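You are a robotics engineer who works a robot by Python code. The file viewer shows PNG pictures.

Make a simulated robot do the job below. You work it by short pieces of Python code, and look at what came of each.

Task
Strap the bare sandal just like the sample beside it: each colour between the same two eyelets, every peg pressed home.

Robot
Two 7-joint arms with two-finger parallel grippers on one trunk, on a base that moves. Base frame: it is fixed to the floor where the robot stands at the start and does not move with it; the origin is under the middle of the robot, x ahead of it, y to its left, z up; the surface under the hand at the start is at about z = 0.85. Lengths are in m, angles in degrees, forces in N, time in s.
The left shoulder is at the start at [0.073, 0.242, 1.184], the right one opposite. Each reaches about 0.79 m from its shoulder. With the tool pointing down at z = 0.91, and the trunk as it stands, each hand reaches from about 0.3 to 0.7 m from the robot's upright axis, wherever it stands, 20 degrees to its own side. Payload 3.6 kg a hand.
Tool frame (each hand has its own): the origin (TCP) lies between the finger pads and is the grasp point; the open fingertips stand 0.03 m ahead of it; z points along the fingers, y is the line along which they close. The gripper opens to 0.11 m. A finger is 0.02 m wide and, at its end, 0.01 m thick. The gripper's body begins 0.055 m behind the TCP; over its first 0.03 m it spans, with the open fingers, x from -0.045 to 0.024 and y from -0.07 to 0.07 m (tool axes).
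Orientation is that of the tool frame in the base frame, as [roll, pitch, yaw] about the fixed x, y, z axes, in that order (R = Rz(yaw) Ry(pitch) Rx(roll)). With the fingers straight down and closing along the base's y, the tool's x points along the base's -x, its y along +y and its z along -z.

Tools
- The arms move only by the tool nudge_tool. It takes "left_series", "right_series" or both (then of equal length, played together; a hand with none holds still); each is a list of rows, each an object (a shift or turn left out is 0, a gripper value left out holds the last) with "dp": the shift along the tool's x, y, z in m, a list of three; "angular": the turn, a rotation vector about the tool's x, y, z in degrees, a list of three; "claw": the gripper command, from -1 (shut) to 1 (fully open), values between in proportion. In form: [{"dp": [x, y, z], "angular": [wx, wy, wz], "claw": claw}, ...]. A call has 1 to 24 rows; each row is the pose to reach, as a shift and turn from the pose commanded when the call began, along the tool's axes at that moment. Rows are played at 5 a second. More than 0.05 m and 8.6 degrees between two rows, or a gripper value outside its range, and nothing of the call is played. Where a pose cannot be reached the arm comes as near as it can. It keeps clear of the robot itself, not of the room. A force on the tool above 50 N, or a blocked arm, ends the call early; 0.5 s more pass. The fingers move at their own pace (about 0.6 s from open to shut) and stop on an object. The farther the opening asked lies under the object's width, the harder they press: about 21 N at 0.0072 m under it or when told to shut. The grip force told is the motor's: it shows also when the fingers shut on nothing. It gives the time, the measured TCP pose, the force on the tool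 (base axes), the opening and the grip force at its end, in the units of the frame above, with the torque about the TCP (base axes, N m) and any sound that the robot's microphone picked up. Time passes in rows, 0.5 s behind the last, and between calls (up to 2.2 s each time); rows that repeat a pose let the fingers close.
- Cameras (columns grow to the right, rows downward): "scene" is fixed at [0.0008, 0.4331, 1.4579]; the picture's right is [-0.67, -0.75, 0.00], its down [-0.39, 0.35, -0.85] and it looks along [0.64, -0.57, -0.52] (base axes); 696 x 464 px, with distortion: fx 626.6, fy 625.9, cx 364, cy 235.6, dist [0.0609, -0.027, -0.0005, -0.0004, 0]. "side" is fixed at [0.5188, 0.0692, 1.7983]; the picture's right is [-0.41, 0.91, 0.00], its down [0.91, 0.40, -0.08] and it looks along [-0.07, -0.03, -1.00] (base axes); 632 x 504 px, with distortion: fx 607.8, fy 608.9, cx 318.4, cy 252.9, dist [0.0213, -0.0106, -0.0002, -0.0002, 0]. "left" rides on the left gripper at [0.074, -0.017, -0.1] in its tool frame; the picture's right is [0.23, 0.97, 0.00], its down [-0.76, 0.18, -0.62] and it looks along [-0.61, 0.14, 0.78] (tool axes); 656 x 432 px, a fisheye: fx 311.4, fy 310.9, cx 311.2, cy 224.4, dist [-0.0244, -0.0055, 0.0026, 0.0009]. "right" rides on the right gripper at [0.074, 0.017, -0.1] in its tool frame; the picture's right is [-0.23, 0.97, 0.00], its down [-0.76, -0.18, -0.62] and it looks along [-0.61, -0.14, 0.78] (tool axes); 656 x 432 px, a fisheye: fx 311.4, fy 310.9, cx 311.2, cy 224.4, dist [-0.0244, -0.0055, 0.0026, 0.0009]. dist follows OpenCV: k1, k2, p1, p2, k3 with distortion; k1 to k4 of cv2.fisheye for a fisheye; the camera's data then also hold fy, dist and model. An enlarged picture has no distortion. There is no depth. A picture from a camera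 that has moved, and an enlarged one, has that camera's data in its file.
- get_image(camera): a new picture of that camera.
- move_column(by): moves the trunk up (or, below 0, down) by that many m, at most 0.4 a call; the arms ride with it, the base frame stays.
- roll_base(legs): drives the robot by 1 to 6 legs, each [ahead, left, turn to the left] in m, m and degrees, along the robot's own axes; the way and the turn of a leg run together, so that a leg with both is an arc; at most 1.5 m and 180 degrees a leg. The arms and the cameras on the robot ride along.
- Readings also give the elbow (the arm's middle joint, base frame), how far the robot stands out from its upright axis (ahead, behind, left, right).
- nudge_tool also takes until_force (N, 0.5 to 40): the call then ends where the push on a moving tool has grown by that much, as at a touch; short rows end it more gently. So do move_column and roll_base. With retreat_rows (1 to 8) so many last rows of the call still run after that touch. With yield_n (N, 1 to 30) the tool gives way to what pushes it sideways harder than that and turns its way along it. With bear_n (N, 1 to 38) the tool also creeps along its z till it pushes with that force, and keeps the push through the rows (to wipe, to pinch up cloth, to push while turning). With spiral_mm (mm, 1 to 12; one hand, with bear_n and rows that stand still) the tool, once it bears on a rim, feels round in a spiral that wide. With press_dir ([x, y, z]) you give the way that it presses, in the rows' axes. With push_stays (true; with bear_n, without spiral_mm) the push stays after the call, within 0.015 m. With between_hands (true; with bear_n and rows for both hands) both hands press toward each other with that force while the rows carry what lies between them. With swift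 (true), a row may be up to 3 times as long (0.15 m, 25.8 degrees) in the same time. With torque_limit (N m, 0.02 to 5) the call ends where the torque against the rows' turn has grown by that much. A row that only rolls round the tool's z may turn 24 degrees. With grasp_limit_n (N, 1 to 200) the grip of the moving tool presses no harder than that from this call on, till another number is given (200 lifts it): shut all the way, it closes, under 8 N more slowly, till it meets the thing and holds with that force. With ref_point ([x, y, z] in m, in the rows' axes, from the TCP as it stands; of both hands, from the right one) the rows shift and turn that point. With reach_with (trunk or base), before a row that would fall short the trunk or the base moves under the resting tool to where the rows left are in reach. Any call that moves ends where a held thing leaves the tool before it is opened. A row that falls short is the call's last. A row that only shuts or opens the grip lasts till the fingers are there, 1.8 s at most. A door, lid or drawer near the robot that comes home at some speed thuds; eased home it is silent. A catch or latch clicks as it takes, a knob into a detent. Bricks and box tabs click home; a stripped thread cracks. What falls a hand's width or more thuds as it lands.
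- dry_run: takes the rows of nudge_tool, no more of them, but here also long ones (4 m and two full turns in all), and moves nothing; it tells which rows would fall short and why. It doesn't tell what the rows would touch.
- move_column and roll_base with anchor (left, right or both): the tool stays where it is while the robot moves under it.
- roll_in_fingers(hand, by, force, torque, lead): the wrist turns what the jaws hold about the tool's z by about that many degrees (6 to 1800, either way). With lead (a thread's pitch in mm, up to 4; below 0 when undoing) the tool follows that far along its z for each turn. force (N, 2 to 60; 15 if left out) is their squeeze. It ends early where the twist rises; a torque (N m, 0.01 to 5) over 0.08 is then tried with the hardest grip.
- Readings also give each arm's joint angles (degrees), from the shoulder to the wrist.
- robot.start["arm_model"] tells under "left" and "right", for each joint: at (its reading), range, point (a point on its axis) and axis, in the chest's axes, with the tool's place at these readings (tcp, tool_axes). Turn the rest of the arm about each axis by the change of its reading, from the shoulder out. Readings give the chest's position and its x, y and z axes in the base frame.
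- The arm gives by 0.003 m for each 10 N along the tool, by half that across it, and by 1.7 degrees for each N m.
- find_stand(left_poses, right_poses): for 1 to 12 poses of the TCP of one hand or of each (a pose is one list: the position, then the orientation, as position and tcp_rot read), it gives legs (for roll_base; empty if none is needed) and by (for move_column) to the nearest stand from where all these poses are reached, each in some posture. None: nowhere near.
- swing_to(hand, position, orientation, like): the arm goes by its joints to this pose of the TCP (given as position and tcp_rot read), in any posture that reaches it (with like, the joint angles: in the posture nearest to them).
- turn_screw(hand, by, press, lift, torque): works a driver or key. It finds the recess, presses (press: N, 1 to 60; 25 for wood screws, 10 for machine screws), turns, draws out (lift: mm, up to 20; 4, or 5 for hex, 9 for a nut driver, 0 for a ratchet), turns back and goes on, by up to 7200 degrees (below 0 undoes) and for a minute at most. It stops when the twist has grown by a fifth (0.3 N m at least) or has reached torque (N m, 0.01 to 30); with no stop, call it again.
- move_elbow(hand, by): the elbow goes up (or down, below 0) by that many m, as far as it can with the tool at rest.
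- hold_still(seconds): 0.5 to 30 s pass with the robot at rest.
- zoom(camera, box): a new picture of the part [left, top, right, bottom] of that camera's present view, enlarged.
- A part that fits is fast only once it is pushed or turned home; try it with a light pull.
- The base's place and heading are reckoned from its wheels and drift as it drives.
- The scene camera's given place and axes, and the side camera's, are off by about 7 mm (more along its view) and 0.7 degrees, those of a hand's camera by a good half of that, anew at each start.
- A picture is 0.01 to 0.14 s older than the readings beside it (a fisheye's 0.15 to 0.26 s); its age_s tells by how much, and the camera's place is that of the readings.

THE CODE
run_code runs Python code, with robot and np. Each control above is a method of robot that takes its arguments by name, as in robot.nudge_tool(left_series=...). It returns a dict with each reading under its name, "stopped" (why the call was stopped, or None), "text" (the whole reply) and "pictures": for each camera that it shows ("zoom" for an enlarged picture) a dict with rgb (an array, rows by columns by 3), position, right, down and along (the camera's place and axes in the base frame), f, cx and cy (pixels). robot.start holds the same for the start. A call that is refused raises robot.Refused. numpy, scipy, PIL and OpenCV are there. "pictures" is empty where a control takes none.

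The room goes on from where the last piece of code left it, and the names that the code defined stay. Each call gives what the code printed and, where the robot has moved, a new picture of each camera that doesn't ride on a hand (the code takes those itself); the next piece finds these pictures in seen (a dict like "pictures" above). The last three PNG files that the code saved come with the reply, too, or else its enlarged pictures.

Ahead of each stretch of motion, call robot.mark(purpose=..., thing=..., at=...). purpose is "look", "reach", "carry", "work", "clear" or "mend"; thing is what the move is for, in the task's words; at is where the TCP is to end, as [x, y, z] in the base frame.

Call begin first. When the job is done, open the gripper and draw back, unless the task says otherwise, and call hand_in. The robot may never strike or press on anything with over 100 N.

Request:
begin()

```text
The code runs in /workdir/runs/start0.
t: 0.0
left_position: [0.3992, 0.2572, 1.1343]
left_tcp_rot: [180.0, 0.0, -179.9]
left_ft_force: [0.5, 0.1, -0.6]
left_wrist_torque: [-0.01, 0.0, 0.01]
left_width: 0.1101
left_gripper_force: 0.1
left_joint angles: [118.2, 58.7, -85.7, 118.8, 156.4, -129.7, 109.7]
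left_elbow: [0.2465, 0.4933, 1.2507]
right_position: [0.4013, -0.093, 1.1423]
right_tcp_rot: [179.9, -0.1, 180.0]
right_ft_force: [0.3, -0.9, -0.1]
right_wrist_torque: [-0.03, 0.0, 0.01]
right_width: 0.1101
right_gripper_force: 0.0
right_joint angles: [128.7, 29.6, -96.8, 110.8, -97.1, 107.9, -135.3]
right_elbow: [0.3211, -0.3702, 1.323]
trunk travel left (down, up): [-0.3, 0.463]
robot x, y, heading: [-0.0006, -0.0007, 0.1]
stands out: [0.46, 0.27, 0.559, 0.432]
chest position: [0.0541, 0.0008, 1.1863]
chest axes: [[0.989, 0.0, -0.1479], [0.0, 1.0, -0.0001], [0.1479, 0.0001, 0.989]]
at 0 s; pictures: scene, side
```

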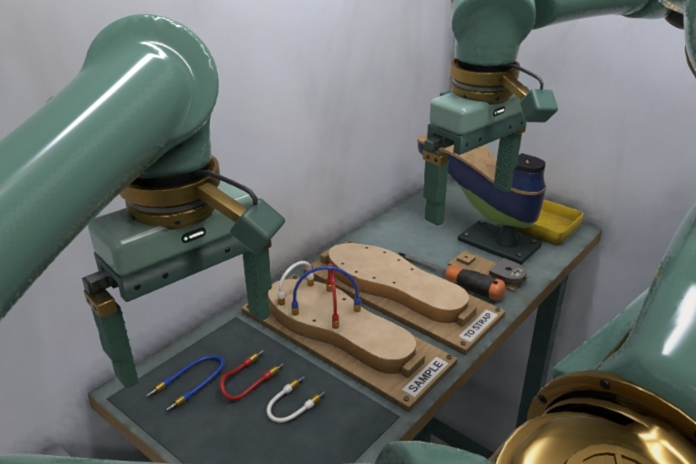

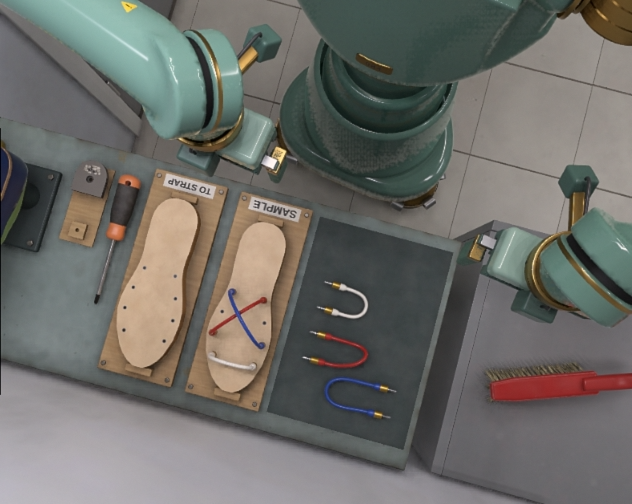

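```python
import numpy as np, cv2
from PIL import Image
print(robot.start.keys())
print({k:(v if k!='rgb' else v.shape) for k,v in robot.start['pictures']['side'].items()})
print({k:(v if k!='rgb' else v.shape) for k,v in robot.start['pictures']['scene'].items()})
print(robot.start['arm_model'])
z1=robot.zoom(camera='side',box=[100,250,290,400])
z2=robot.zoom(camera='side',box=[280,270,420,430])
z3=robot.zoom(camera='scene',box=[250,225,470,380])
for z in (z1,z2,z3):
    print({k:(v if k!='rgb' else v.shape) for k,v in z['pictures']['zoom'].items()})
```

```text
dict_keys(['stopped', 'text', 't', 'left_position', 'left_tcp_rot', 'left_ft_force', 'left_wrist_torque', 'left_width', 'left_gripper_force', 'left_joint angles', 'left_elbow', 'right_position', 'right_tcp_rot', 'right_ft_force', 'right_wrist_torque', 'right_width', 'right_gripper_force', 'right_joint angles', 'right_elbow', 'trunk travel left (down, up)', 'robot x, y, heading', 'stands out', 'chest position', 'chest axes', 'pictures', 'arm_model'])
{'position': array([0.5188, 0.0692, 1.7983]), 'right': array([-0.4052,  0.9142,  0.    ]), 'down': array([ 0.9112,  0.4039, -0.0809]), 'along': array([-0.0739, -0.0328, -0.9967]), 'f': 607.8, 'cx': 318.4, 'cy': 252.9, 'fy': 608.9, 'dist': array([ 0.0213, -0.0106, -0.0002, -0.0002,  0.    ]), 'model': 'radial', 'age_s': 0.064, 'rgb': (504, 632, 3)}
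{'position': array([8.0000e-04, 4.3310e-01, 1.4579e+00]), 'right': array([-0.6668, -0.7453,  0.    ]), 'down': array([-0.3873,  0.3465, -0.8544]), 'along': array([ 0.6367, -0.5697, -0.5197]), 'f': 626.6, 'cx': 364.0, 'cy': 235.6, 'fy': 625.9, 'dist': array([ 0.0609, -0.027 , -0.0005, -0.0004,  0.    ]), 'model': 'radial', 'age_s': 0.102, 'rgb': (464, 696, 3)}
{'left': {'at': [118.25, 58.69, -85.7, 118.84, 156.42, -129.69, 109.7], 'range': [[-66.0, 170.0], [-23.0, 147.0], [-147.0, 147.0], [2.0, 144.0], [-164.0, 164.0], [-164.0, 164.0], [-172.0, 172.0]], 'point': [[0.0194, 0.1736, 0.0002], [0.0194, 0.2416, 0.0002], [0.0622, 0.3216, 0.0233], [0.183, 0.4931, 0.0907], [0.2421, 0.4278, 0.1306], [0.3215, 0.2582, 0.1879], [0.3297, 0.2582, 0.1335]], 'axis': [[0.0, -1.0, -0.0001], [-0.4737, -0.0001, 0.8807], [-0.4576, -0.8544, -0.2462], [0.5288, -0.0389, -0.8479], [-0.4055, 0.866, -0.2926], [-0.8808, 0.2913, 0.3734], [-0.1486, 0.0004, 0.9889]], 'slides': [False, False, False, False, False, False, False], 'tcp': [0.3497, 0.2581, 0.0], 'tool_axes': [[-0.9889, -0.0009, -0.1485], [-0.0008, 1.0, -0.0005], [0.1486, -0.0004, -0.9889]]}, 'right': {'at': [128.66, 29.63, -96.82, 110.75, -97.1, 107.89, -135.27], 'range': [[-66.0, 170.0], [-23.0, 147.0], [-147.0, 147.0], [2.0, 144.0], [-164.0, 164.0], [-164.0, 164.0], [-172.0, 172.0]], 'point': [[0.0194, -0.1738, 0.0002], [0.0194, -0.2418, 0.0002], [0.0829, -0.2881, 0.051], [0.2444, -0.3709, 0.1759], [0.2849, -0.285, 0.1937], [0.3216, -0.0926, 0.1952], [0.3297, -0.0926, 0.1408]], 'axis': [[0.0, -1.0, -0.0001], [0.6251, 0.0001, -0.7806], [0.6785, -0.4945, 0.5433], [-0.5748, 0.1032, 0.8118], [0.1874, 0.9823, 0.0079], [-0.5293, 0.6148, -0.5847], [0.1476, 0.0, -0.9891]], 'slides': [False, False, False, False, False, False, False], 'tcp': [0.3496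, -0.0926, 0.0073], 'tool_axes': [[-0.9891, -0.0005, -0.1476], [-0.0005, 1.0, -0.0001], [0.1476, 0.0, -0.9891]]}}
{'position': array([0.5188, 0.0692, 1.7983]), 'right': array([-0.4052,  0.9142,  0.    ]), 'down': array([ 0.9112,  0.4039, -0.0809]), 'along': array([-0.0739, -0.0328, -0.9967]), 'f': 2027.9, 'cx': 726.5, 'cy': 12.2, 'age_s': 0.064, 'rgb': (504, 632, 3)}
{'position': array([0.5188, 0.0692, 1.7983]), 'right': array([-0.4052,  0.9142,  0.    ]), 'down': array([ 0.9112,  0.4039, -0.0809]), 'along': array([-0.0739, -0.0328, -0.9967]), 'f': 1923.4, 'cx': 215.8, 'cy': -54.2, 'age_s': 0.064, 'rgb': (504, 632, 3)}
{'position': array([8.0000e-04, 4.3310e-01, 1.4579e+00]), 'right': array([-0.6668, -0.7453,  0.    ]), 'down': array([-0.3873,  0.3465, -0.8544]), 'along': array([ 0.6367, -0.5697, -0.5197]), 'f': 1861.6, 'cx': 359.6, 'cy': 31.4, 'age_s': 0.102, 'rgb': (460, 696, 3)}
at 0 s; pictures: 002_zoom.png, 003_zoom.png, 004_zoom.png
```

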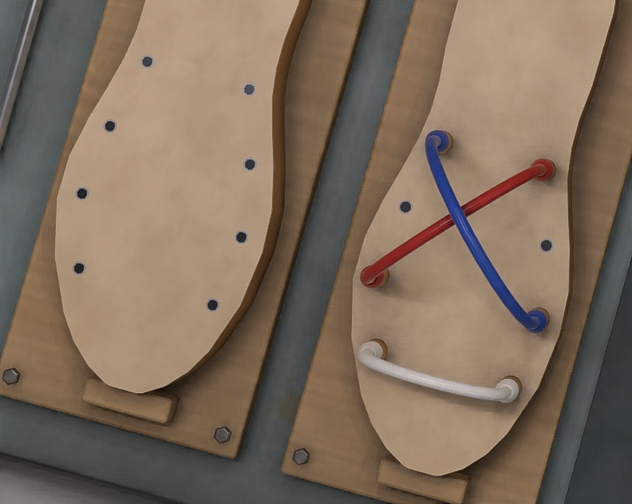

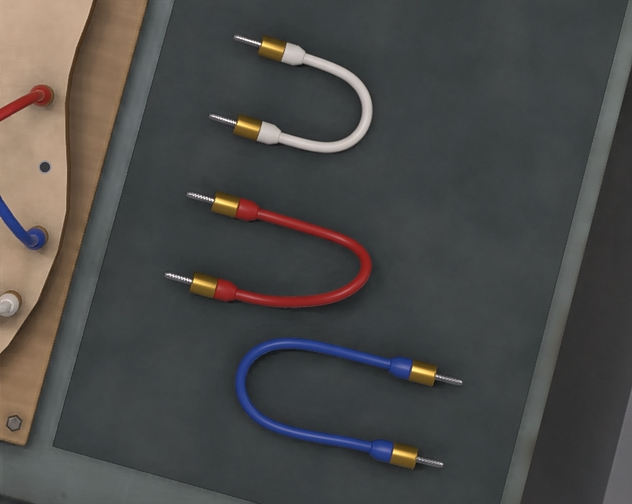

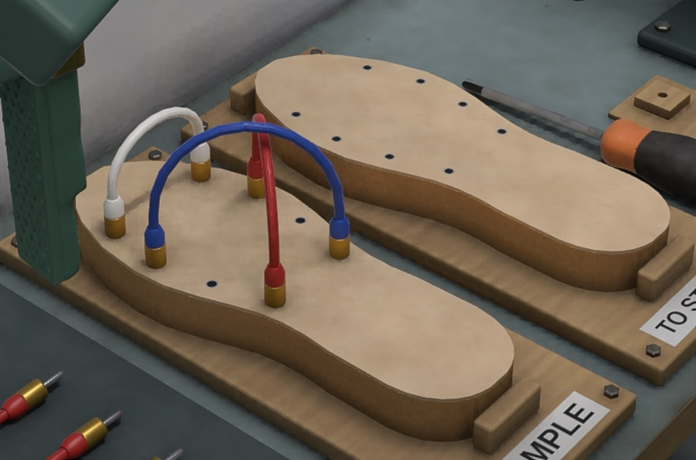

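```python
Z={}
Z['s_bare']=robot.zoom(camera='side',box=[105,255,210,360])['pictures']['zoom']
Z['s_samp']=robot.zoom(camera='side',box=[190,280,295,385])['pictures']['zoom']
Z['s_wr']=robot.zoom(camera='side',box=[285,275,390,375])['pictures']['zoom']
Z['s_b']=robot.zoom(camera='side',box=[310,360,415,440])['pictures']['zoom']
Z['c_straps']=robot.zoom(camera='scene',box=[135,335,335,435])['pictures']['zoom']
Z['c_samp']=robot.zoom(camera='scene',box=[265,250,381,335])['pictures']['zoom']
Z['c_bare']=robot.zoom(camera='scene',box=[320,230,436,307])['pictures']['zoom']
for k,v in Z.items():
    print(k,v['rgb'].shape,v['f'],v['cx'],v['cy'])
for k in ['s_wr','c_straps','c_samp']:
    im=Image.fromarray(Z[k]['rgb']); im=im.resize((im.width*2,im.height*2),Image.LANCZOS); im.save(k+'.png')
```

```text
s_bare (504, 632, 3) 2927.6 1089.1 -10.1
s_samp (504, 632, 3) 2927.6 681.1 -130.3
s_wr (504, 632, 3) 3073.1 219.3 -111.7
s_b (504, 632, 3) 3660.5 50.4 -631.0
c_straps (460, 696, 3) 2201.8 797.2 -292.3
c_samp (460, 696, 3) 3389.4 569.3 -78.1
c_bare (460, 696, 3) 3741.1 264.3 33.3
at 0 s; pictures: s_wr.png, c_straps.png, c_samp.png
```

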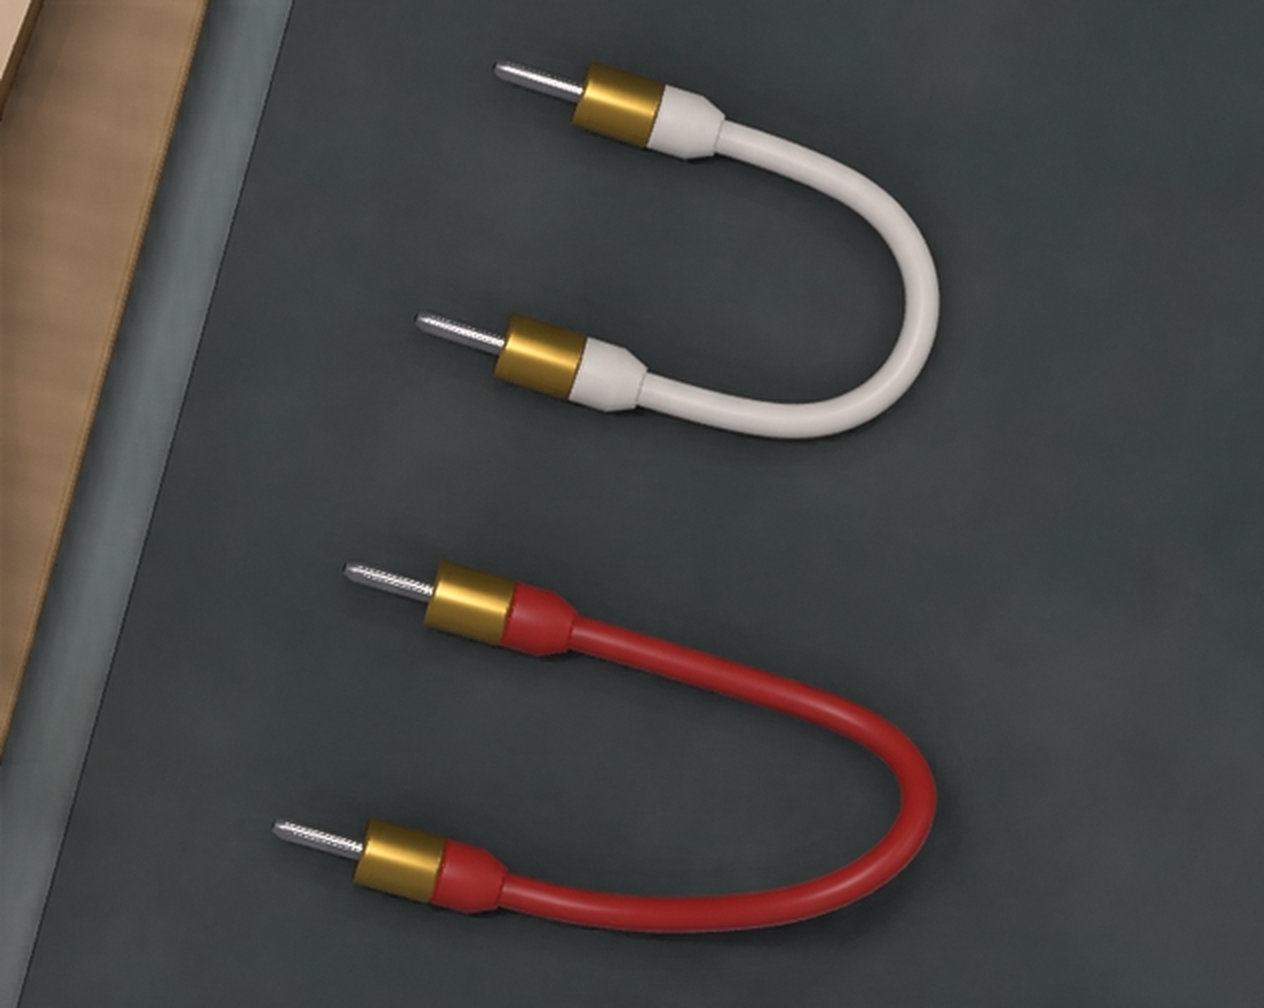

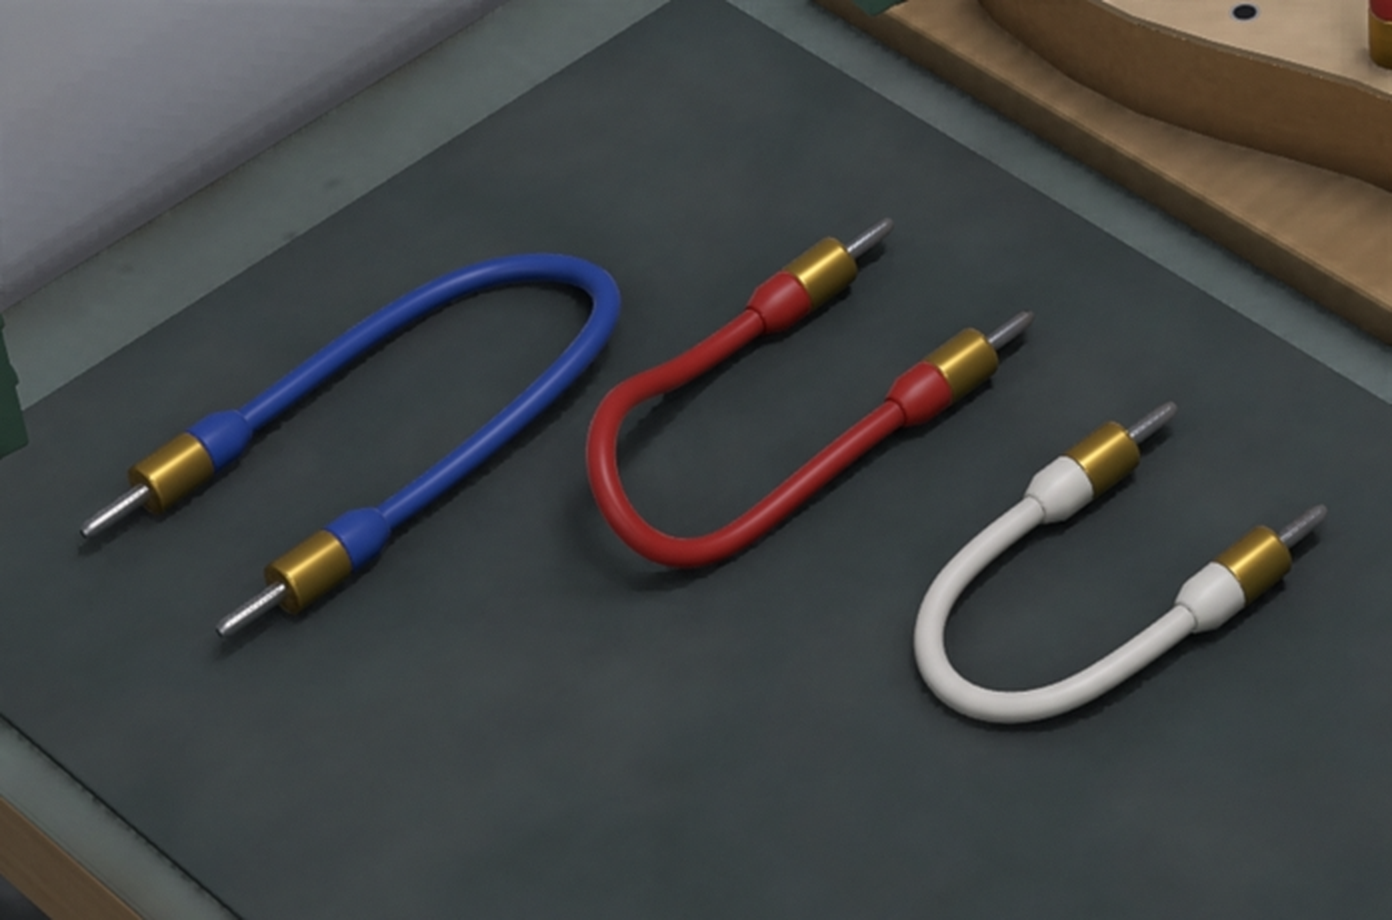

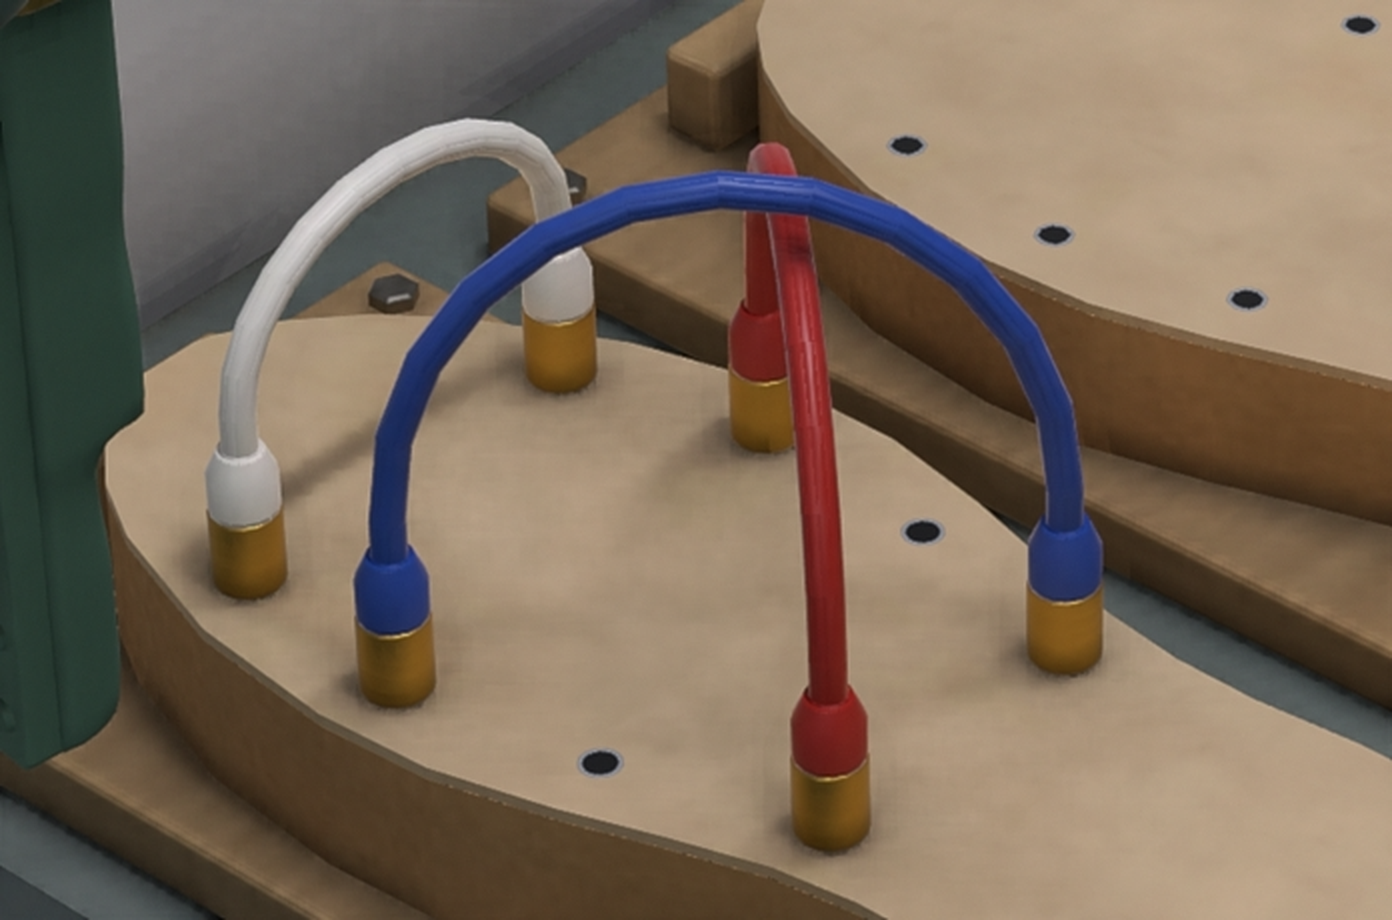

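```python
L0=robot.get_image(camera='left')['pictures']['left']
R0=robot.get_image(camera='right')['pictures']['right']
for p in (L0,R0): print({k:(v if k!='rgb' else v.shape) for k,v in p.items()})
def save(p,name,s=2):
    im=Image.fromarray(p['rgb'] if isinstance(p,dict) else p); im=im.resize((int(im.width*s),int(im.height*s)),Image.LANCZOS); im.save(name+'.png')
save(L0,'L0');save(R0,'R0')
a=np.zeros((504,632+696,3),np.uint8); a[:, :632]=Z['s_bare']['rgb']; a[:460,632:]=Z['c_bare']['rgb']; save(a,'bare',1)
```

```text
{'position': array([0.3248, 0.2407, 1.2335]), 'right': array([-2.274e-01,  9.738e-01, -4.000e-04]), 'down': array([0.7617, 0.1781, 0.623 ]), 'along': array([ 0.6067,  0.1414, -0.7823]), 'f': 311.4, 'cx': 311.2, 'cy': 224.4, 'fy': 310.9, 'dist': array([-0.0244, -0.0055,  0.0026,  0.0009]), 'model': 'fisheye', 'age_s': 0.191, 'rgb': (432, 656, 3)}
{'position': array([ 0.3282, -0.0743,  1.2412]), 'right': array([ 2.261e-01,  9.741e-01, -7.000e-04]), 'down': array([ 0.7626, -0.1766,  0.6223]), 'along': array([ 0.606 , -0.1412, -0.7829]), 'f': 311.4, 'cx': 311.2, 'cy': 224.4, 'fy': 310.9, 'dist': array([-0.0244, -0.0055,  0.0026,  0.0009]), 'model': 'fisheye', 'age_s': 0.242, 'rgb': (432, 656, 3)}
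at 0 s; pictures: L0.png, R0.png, bare.png
```

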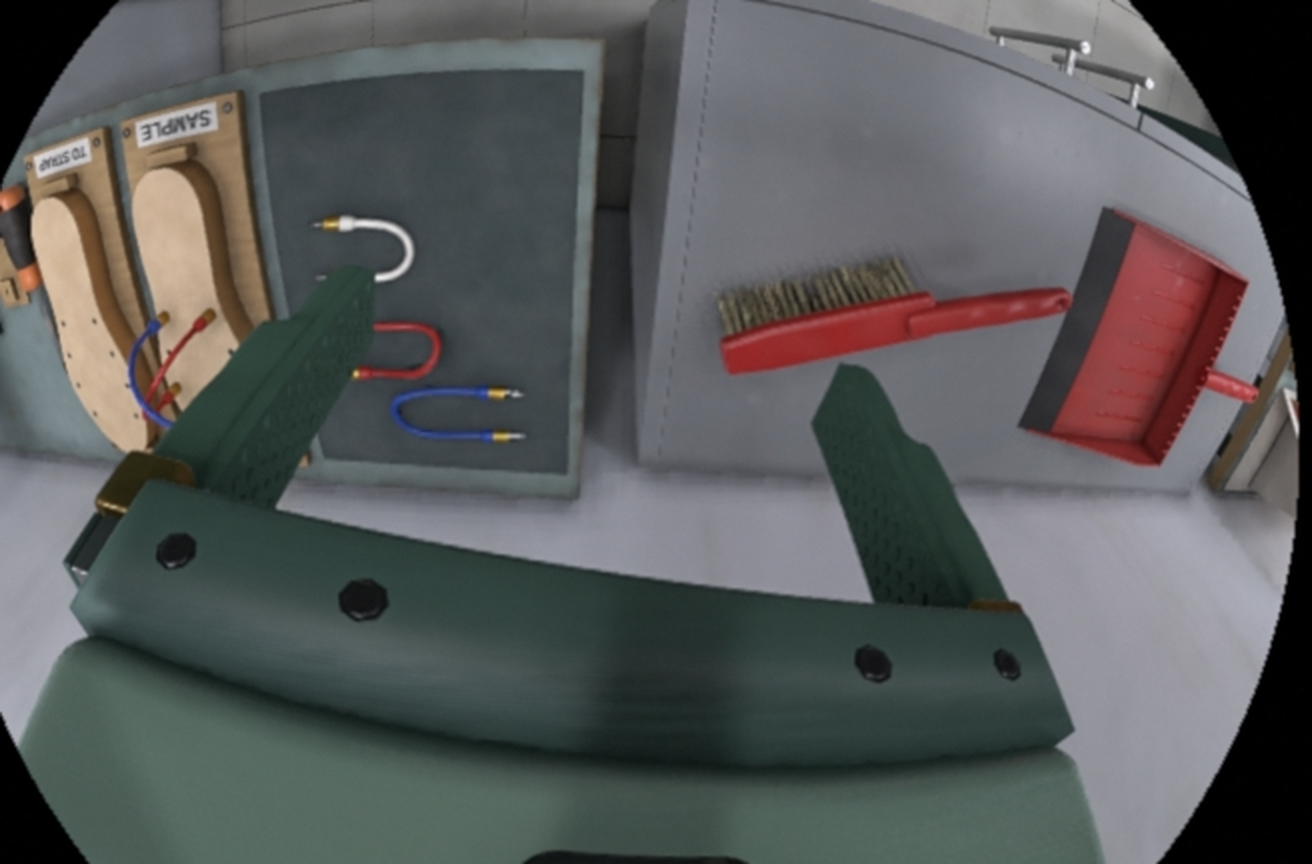

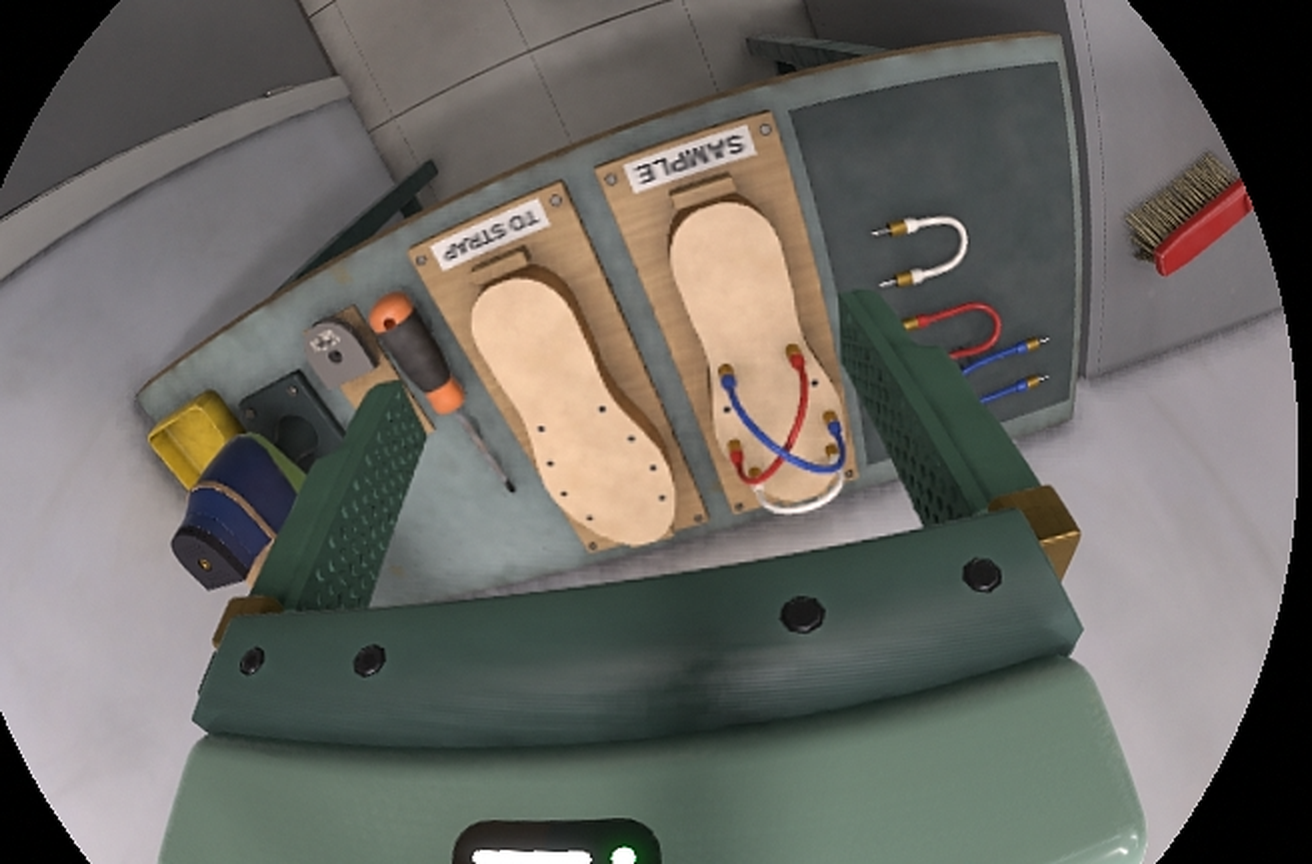

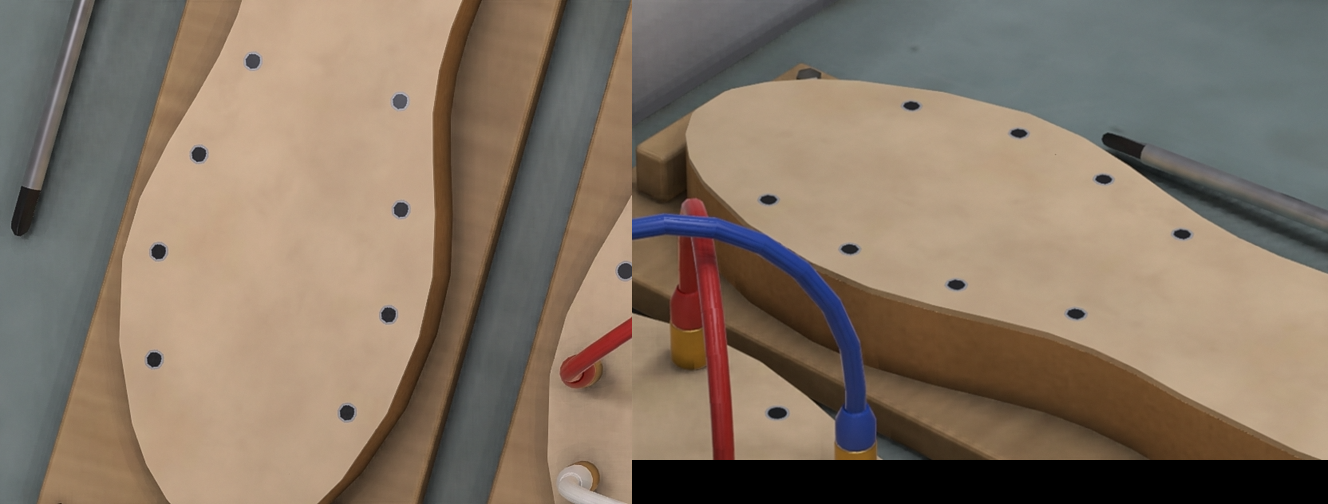

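```python
from scipy.spatial.transform import Rotation as Rot
from scipy.optimize import least_squares
np.set_printoptions(precision=4,suppress=True,linewidth=160)
def camR(p): return np.array([p['right'],p['down'],p['along']],float).T
def normpt(p,uv):
    uv=np.array(uv,float).reshape(-1,1,2)
    K=np.array([[p['f'],0,p['cx']],[0,p.get('fy',p['f']),p['cy']],[0,0,1.]])
    m=p.get('model')
    if m=='fisheye': n=cv2.fisheye.undistortPoints(uv,K,np.array(p['dist'],float))
    elif m=='radial': n=cv2.undistortPoints(uv,K,np.array(p['dist'],float))
    else: n=(uv-[p['cx'],p['cy']])/[K[0,0],K[1,1]]
    n=n.reshape(-1,2); d=np.c_[n,np.ones(len(n))]
    return d/np.linalg.norm(d,axis=1,keepdims=True)
def ray(p,uv):
    d=camR(p)@normpt(p,uv)[0]; return np.array(p['position'],float),d/np.linalg.norm(d)
def proj(p,X):
    X=np.array(X,float).reshape(-1,3); c=(X-p['position'])@camR(p)
    K=np.array([[p['f'],0,p['cx']],[0,p.get('fy',p['f']),p['cy']],[0,0,1.]])
    m=p.get('model')
    if m=='fisheye': uv=cv2.fisheye.projectPoints(c.reshape(-1,1,3),np.zeros(3),np.zeros(3),K,np.array(p['dist'],float))[0]
    elif m=='radial': uv=cv2.projectPoints(c.reshape(-1,1,3),np.zeros(3),np.zeros(3),K,np.array(p['dist'],float))[0]
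    else: uv=c[:,:2]/c[:,2:]*[K[0,0],K[1,1]]+[p['cx'],p['cy']]
    return uv.reshape(-1,2)
def tri(obs):
    A=np.zeros((3,3));b=np.zeros(3);rs=[ray(p,uv) for p,uv in obs]
    for o,d in rs:
        M=np.eye(3)-np.outer(d,d);A+=M;b+=M@o
    X=np.linalg.solve(A,b)
    return X,[float(np.linalg.norm(np.cross(X-o,d))) for o,d in rs]
def onz(p,uv,z):
    o,d=ray(p,uv); return o+d*(z-o[2])/d[2]
def blob(p,uv,r=10,frac=0.55):
    g=p['rgb'].astype(float)[...,0]; u,v=int(round(uv[0])),int(round(uv[1]))
    for it in range(2):
        w=g[v-r:v+r+1,u-r:u+r+1]; bg=np.percentile(w,80); mn=w.min()
        ww=np.clip((bg-w)/(bg-mn)-(1-frac)*0.6,0,0.5)
        yy,xx=np.mgrid[-r:r+1,-r:r+1]
        c=np.array([u+(ww*xx).sum()/ww.sum(),v+(ww*yy).sum()/ww.sum()]); u,v=int(round(c[0])),int(round(c[1]))
    return c
# eyelets: A row = right side (-y), B row = left side(+y); 1 = nearest heel
sb={'A1':(253,61),'A2':(199,154),'A3':(159,251),'A4':(154,359),'B1':(400,101),'B2':(401,210),'B3':(389,315),'B4':(347,413)}
cb={'A1':(1182-632,234),'A2':(1103-632,179),'A3':(1019-632,133),'A4':(911-632,105),'B1':(1076-632,314),'B2':(956-632,285),'B3':(850-632,249),'B4':(768-632,199)}
rb={'A1':(541,429),'A2':(550,463),'A3':(564,493),'A4':(589,518),'B1':(602,409),'B2':(632,438),'B3':(653,467),'B4':(662,498)}
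ZR=robot.zoom(camera='right',box=[250,190,360,275])['pictures']['zoom']
E={}
for k in sb:
    sb[k]=blob(Z['s_bare'],sb[k],13); cb[k]=blob(Z['c_bare'],cb[k],13)
    r0=np.array(rb[k])/2-0.25
    o,d=ray(R0,r0); rb[k]=blob(ZR,proj(ZR,o+d*0.4)[0],12)
    X,e=tri([(Z['s_bare'],sb[k]),(Z['c_bare'],cb[k])]); X2,e2=tri([(Z['s_bare'],sb[k]),(Z['c_bare'],cb[k]),(ZR,rb[k])]);E[k]=X2
    print(k,X,np.round(e,4),X2,np.round(e2,4))
```

```text
A1 [ 0.5788 -0.1912  0.8788] [0.0017 0.0017] [ 0.5789 -0.1923  0.8778] [0.0013 0.0023 0.0012]
A2 [ 0.6121 -0.194   0.8791] [0.0018 0.0018] [ 0.6123 -0.1953  0.8779] [0.0013 0.0025 0.0014]
A3 [ 0.6447 -0.1923  0.8794] [0.0019 0.0019] [ 0.645  -0.1939  0.8779] [0.0014 0.0028 0.0016]
A4 [ 0.6755 -0.1791  0.8797] [0.002 0.002] [ 0.676  -0.1808  0.8779] [0.0015 0.003  0.0018]
B1 [ 0.5715 -0.1436  0.8785] [0.0017 0.0017] [ 0.5717 -0.1445  0.8778] [0.0014 0.0022 0.001 ]
B2 [ 0.6021 -0.1288  0.8788] [0.0018 0.0018] [ 0.6024 -0.1299  0.8778] [0.0015 0.0023 0.0011]
B3 [ 0.6334 -0.1184  0.8791] [0.0019 0.0019] [ 0.6339 -0.1196  0.8779] [0.0016 0.0026 0.0013]
B4 [ 0.6661 -0.1172  0.8795] [0.0021 0.0021] [ 0.6667 -0.1186  0.8778] [0.0016 0.0028 0.0015]
at 0 s; pictures: 014_zoom.png
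```

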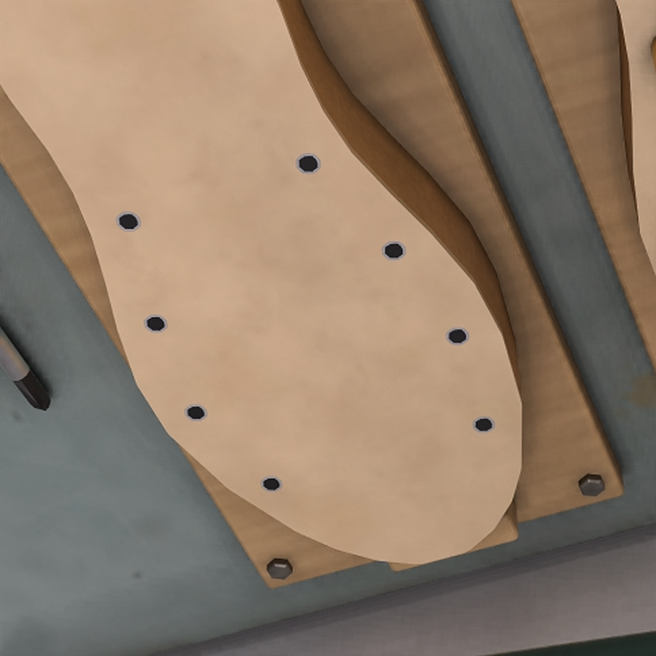

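```python
S=Z['s_wr'];C=Z['c_straps']
h=lambda u,v:((u+.5)/2-.5,(v+.5)/2-.5)
pts={'w1tip':(h(495,68),h(1325,510)),'w1base':(h(581,93),h(1281,546)),'w1end':(h(722,136),h(1187,615)),
'w2tip':(h(416,319),h(1175,406)),'w2base':(h(503,346),h(1130,441)),'w2end':(h(644,387),h(1037,508)),
'r1tip':(h(343,570),h(1031,316)),'r1base':(h(434,593),h(988,346)),'r1end':(h(574,632),h(897,411)),
'r2tip':(h(274,826),h(890,222)),'r2base':(h(362,853),h(847,254)),'r2end':(h(503,888),h(757,319))}
P={}
for k,(a,b) in pts.items():
    X,e=tri([(S,a),(C,b)]);P[k]=X;print(k,X,np.round(e,4))
for s in ['w1','w2','r1','r2']:
    print(s,np.linalg.norm(P[s+'tip']-P[s+'base']),np.linalg.norm(P[s+'end']-P[s+'base']),np.degrees(np.arctan2(*(P[s+'tip']-P[s+'end'])[[1,0]])))
print('collar dia',np.hypot(590-573,62-123)/2/S['f']*0.945,'pin',19/2/S['f']*.945,'cord',34/2/S['f']*.945)
a=np.concatenate([Z['s_b']['rgb'],Z['s_samp']['rgb']],1); save(a,'sb',1.4)
```

```text
w1tip [0.4868 0.0652 0.845 ] [0.0014 0.0014]
w1base [0.4846 0.0784 0.8461] [0.0007 0.0007]
w1end [0.4822 0.1016 0.8462] [0.0014 0.0014]
w2tip [0.5273 0.0699 0.8457] [0.0016 0.0016]
w2base [0.5252 0.0833 0.8465] [0.0009 0.0009]
w2end [0.5225 0.1063 0.8462] [0.0016 0.0016]
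r1tip [0.5672 0.0755 0.8451] [0.0019 0.0019]
r1base [0.5641 0.089  0.8475] [0.001 0.001]
r1end [0.5612 0.1117 0.8468] [0.0017 0.0017]
r2tip [0.607  0.0819 0.8472] [0.0021 0.0021]
r2base [0.6047 0.095  0.8479] [0.0011 0.0011]
r2end [0.6013 0.1177 0.8467] [0.002 0.002]
w1 0.013427345839502312 0.02328159651502239 -82.77683428371382
w2 0.013521030188124186 0.023182111615201666 -82.57584021368312
r1 0.014023231930302239 0.02288562103717914 -80.69471254397394
r2 0.013358879759000413 0.022936370612280998 -80.99621205702066
collar dia 0.009736375313555203 pin 0.0029213172366665584 cord 0.005227620318245419
at 0 s; pictures: sb.png
```

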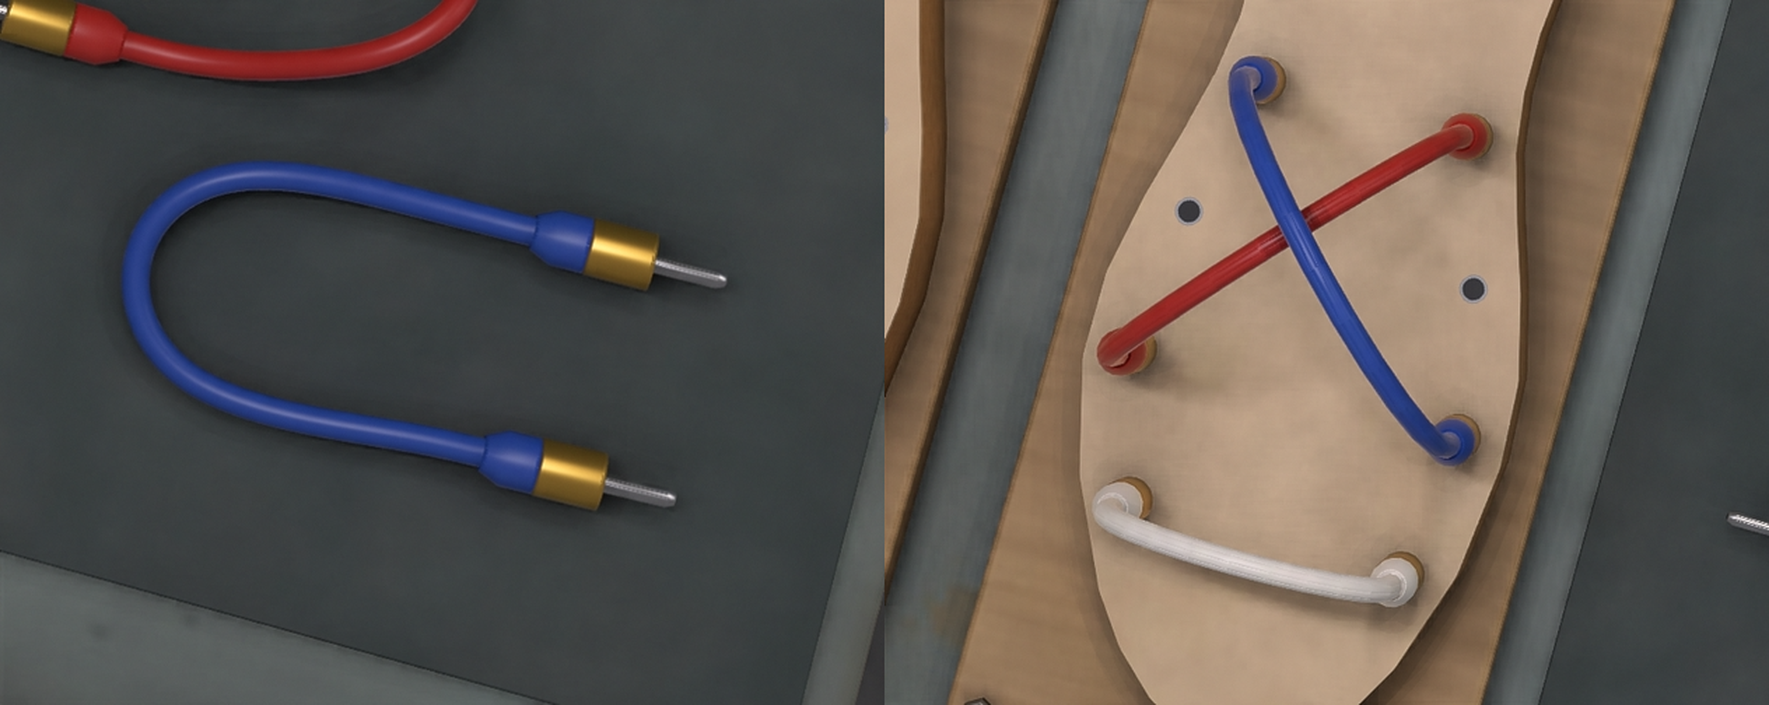

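```python
Z['f1']=robot.zoom(camera='scene',box=[60,280,176,395])['pictures']['zoom']
Z['f2']=robot.zoom(camera='scene',box=[410,130,530,230])['pictures']['zoom']
Z['f3']=robot.zoom(camera='scene',box=[410,0,580,150])['pictures']['zoom']
st=robot.start
def Rof(rpy): return Rot.from_euler('xyz',rpy,degrees=True).as_matrix()
def drawpts(p,pts,col=(255,0,0),img=None,s=1):
    im=p['rgb'].copy() if img is None else img
    for uv in proj(p,pts): cv2.circle(im,(int(round(uv[0])),int(round(uv[1]))),2,col,-1)
    return im
def fcorners(pos,R,w):
    return np.array([pos+R@np.array([x,sy*(w/2+t),z]) for x in(-.01,.01) for sy in(-1,1) for t in (0,.01) for z in (0.03,0)])
i1=drawpts(Z['f1'],fcorners(np.array(st['left_position']),Rof(st['left_tcp_rot']),0.11))
i2=drawpts(Z['f2'],fcorners(np.array(st['right_position']),Rof(st['right_tcp_rot']),0.11))
save(i1,'f1',1.6);save(i2,'f2',1.6);save(Z['f3'],'f3',1.5)
S0=st['pictures']['side'];C0=st['pictures']['scene']
for n,uv in {'tableFL':(462,241),'tableBL':(406,468),'tableF':(0,118),'tableB':(0,360)}.items(): print(n,onz(S0,uv,0.84))
print('cab corner',tri([(S0,(496,221)),(L0,(348,-1))]), tri([(S0,(431,470)),(L0,(330,231))]))
print('brush',tri([(S0,(492,398)),(L0,(365,185))]))
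print('last',tri([(C0,(531,163)),(R0,(103,282))]))
```

```text
tableFL [0.3384 0.2378 0.84  ]
tableBL [0.6954 0.2944 0.84  ]
tableF [ 0.4566 -0.5159  0.84  ]
tableB [ 0.8    -0.3463  0.84  ]
cab corner (array([0.2887, 0.2754, 0.8419]), [0.001504713147098999, 0.001504713147099055]) (array([0.6961, 0.3586, 0.7628]), [0.006739635816002299, 0.006739635816002389])
brush (array([0.5448, 0.3774, 0.8286]), [0.0007511380280905956, 0.0007511380280905575])
last (array([ 0.5486, -0.4402,  1.0017]), [0.0018167616965750293, 0.001816761696574896])
at 0 s; pictures: f1.png, f2.png, f3.png
```

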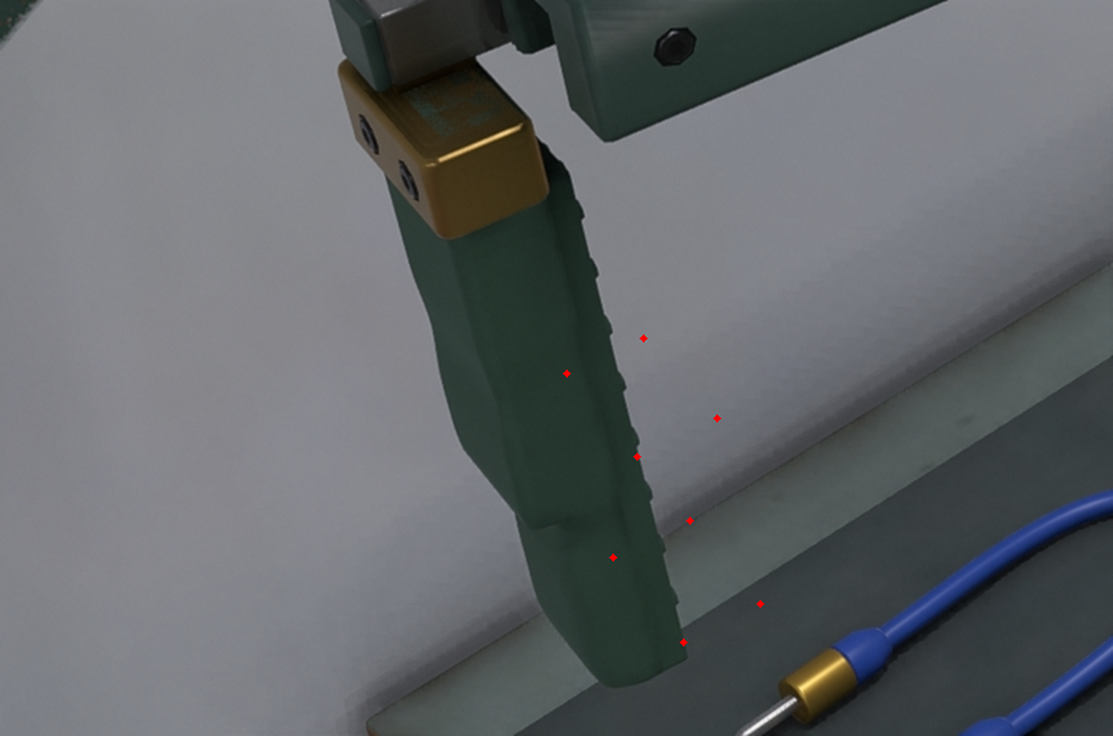

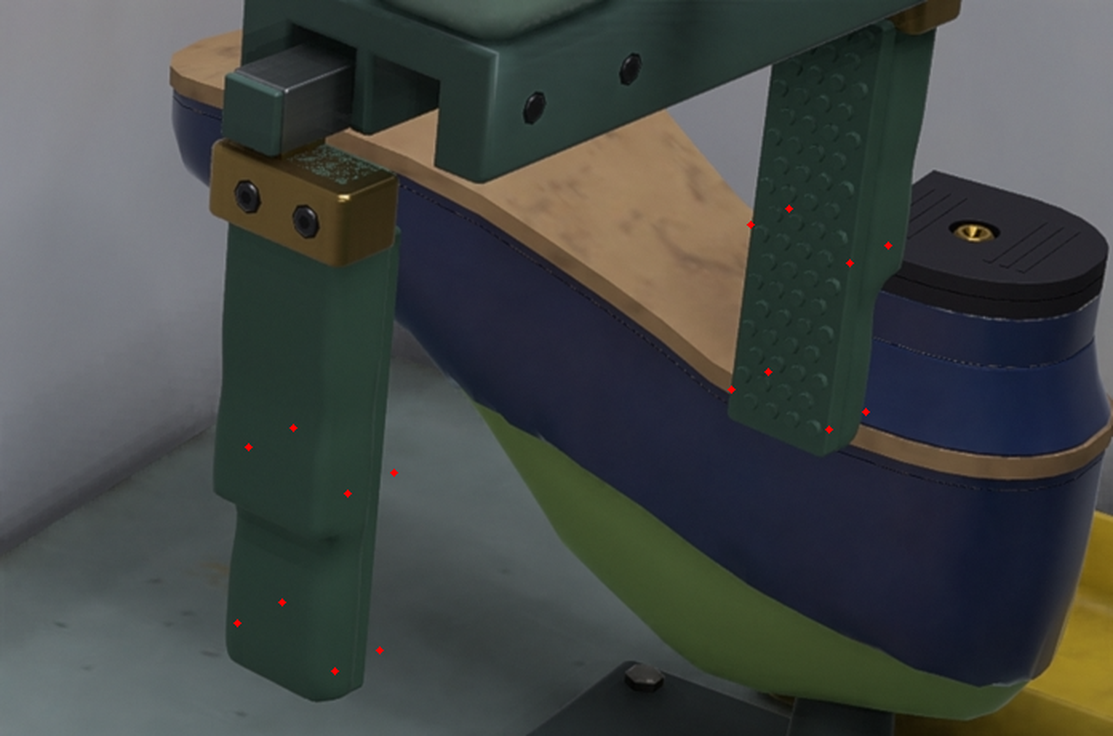

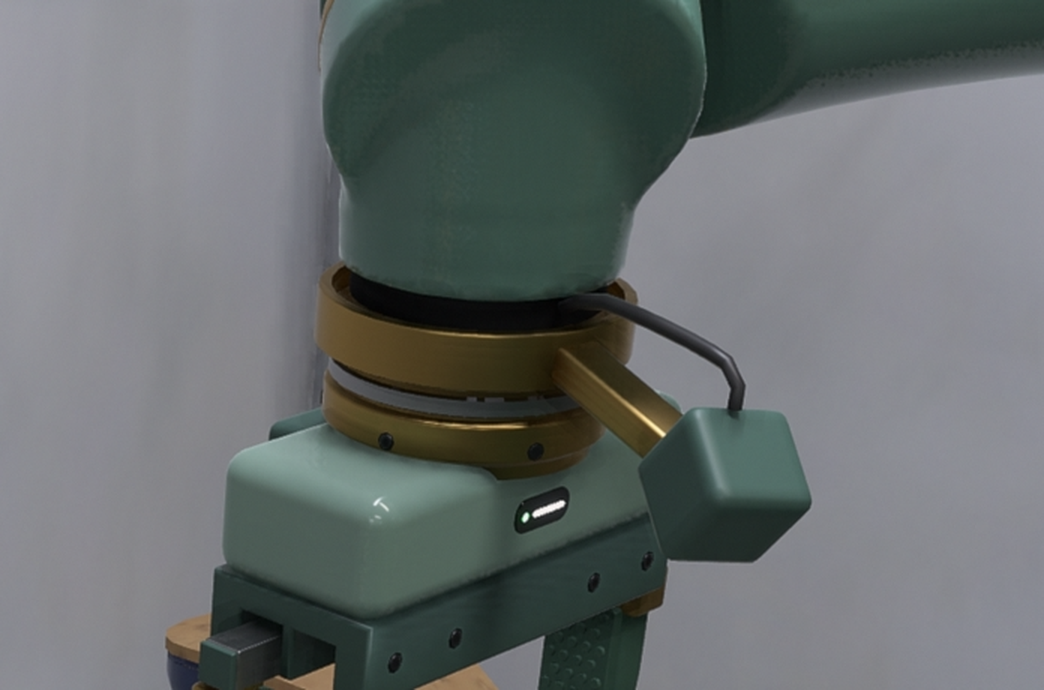

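```python
for uv in [(0,272),(150,178),(345,97),(390,170),(300,0),(338,75)]: print('Rfloor',uv,onz(R0,h(*uv),0.0))
for uv in [(140,152),(0,60),(140,125)]: print('Sfloor',uv,onz(S0,uv,0.0))
print('table right corners',tri([(C0,(601,231)),(R0,h(137,395))]), onz(C0,(420,187),0.84))
print('robot base front',onz(S0,(370,197),0.25),onz(S0,(370,197),0.1),onz(S0,(365,155),0.5),onz(S0,(365,155),0.7))
# sample
SS=Z['s_samp'];CS=Z['c_samp']
g=lambda u,v:((u+.5)/1.4-.5-632,(v+.5)/1.4-.5)
sA2=tri([(SS,g(1188,211)),(CS,h(922,531))]);sB2=tri([(SS,g(1473,289)),(CS,h(600,763))])
print(sA2,sB2, sA2[0]-E['A2'],sB2[0]-E['B2'])
off=(sA2[0]-E['A2']+sB2[0]-E['B2'])/2; off[2]=0
SE={k:E[k]+off for k in E}
def arch_pts(p,uvs,a,b):
    n=np.cross(b-a,[0,0,1.]);n/=np.linalg.norm(n);out=[]
    for uv in uvs:
        o,d=ray(p,uv);out.append(o+d*((a-o)@n)/(d@n))
    return np.array(out)
bl=arch_pts(CS,[h(*x) for x in [(395,690),(390,555),(395,440),(425,365),(480,290),(550,238),(630,203),(720,190),(810,197),(900,225),(975,275),(1025,340),(1055,410),(1065,525),(1065,655)]],SE['A1'],SE['B3'])
wh=arch_pts(CS,[h(*x) for x in [(248,580),(238,455),(245,345),(285,260),(345,195),(410,155),(470,137),(520,148),(550,190),(555,255),(561,375)]],SE['A4'],SE['B4'])
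print(bl);print(wh)
im=drawpts(SS,list(SE.values()),(0,255,0));save(im,'se',1.5)
```

```text
Rfloor (0, 272) [ 0.1277 -2.0829  0.    ]
Rfloor (150, 178) [ 0.209  -1.2262  0.    ]
Rfloor (345, 97) [ 0.2699 -0.641   0.    ]
Rfloor (390, 170) [ 0.4598 -0.6005  0.    ]
Rfloor (300, 0) [ 0.0167 -0.6693  0.    ]
Rfloor (338, 75) [ 0.2173 -0.6399  0.    ]
Sfloor (140, 152) [ 0.3252 -0.6024  0.    ]
Sfloor (0, 60) [ 0.2415 -1.1074  0.    ]
Sfloor (140, 125) [ 0.2505 -0.6374  0.    ]
table right corners (array([ 0.4613, -0.5806,  0.8502]), [0.0033378079229125055, 0.003337807922912634]) [ 0.8283 -0.4706  0.84  ]
robot base front [0.2184 0.0813 0.25  ] [0.1893 0.0825 0.1   ] [0.1871 0.0327 0.5   ] [0.2382 0.0383 0.7   ]
(array([ 0.5912, -0.0567,  0.8785]), [0.0019242102349147623, 0.001924210234914904]) (array([0.5812, 0.0086, 0.8781]), [0.0018966481161910205, 0.001896648116191124]) [-0.0211  0.1386  0.0006] [-0.0213  0.1385  0.0002]
[[ 0.6141  0.0209  0.8773]
 [ 0.6137  0.0204  0.9003]
 [ 0.6127  0.019   0.9194]
 [ 0.6099  0.0153  0.9314]
 [ 0.6051  0.009   0.9431]
 [ 0.5994  0.0014  0.9509]
 [ 0.5929 -0.0072  0.9559]
 [ 0.5858 -0.0166  0.9573]
 [ 0.5787 -0.026   0.9555]
 [ 0.5716 -0.0353  0.9504]
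 [ 0.5657 -0.0431  0.9418]
 [ 0.5617 -0.0484  0.9308]
 [ 0.5594 -0.0515  0.9191]
 [ 0.5586 -0.0525  0.8997]
 [ 0.5587 -0.0524  0.8774]]
[[ 0.645   0.0232  0.8797]
 [ 0.645   0.0231  0.9012]
 [ 0.6455  0.0202  0.9181]
 [ 0.6467  0.0118  0.9277]
 [ 0.6485  0.0001  0.9322]
 [ 0.6504 -0.0124  0.9323]
 [ 0.6521 -0.0239  0.9293]
 [ 0.6535 -0.0333  0.9225]
 [ 0.6543 -0.0387  0.9124]
 [ 0.6544 -0.039   0.901 ]
 [ 0.6544 -0.0389  0.8799]]
at 0 s; pictures: se.png
```

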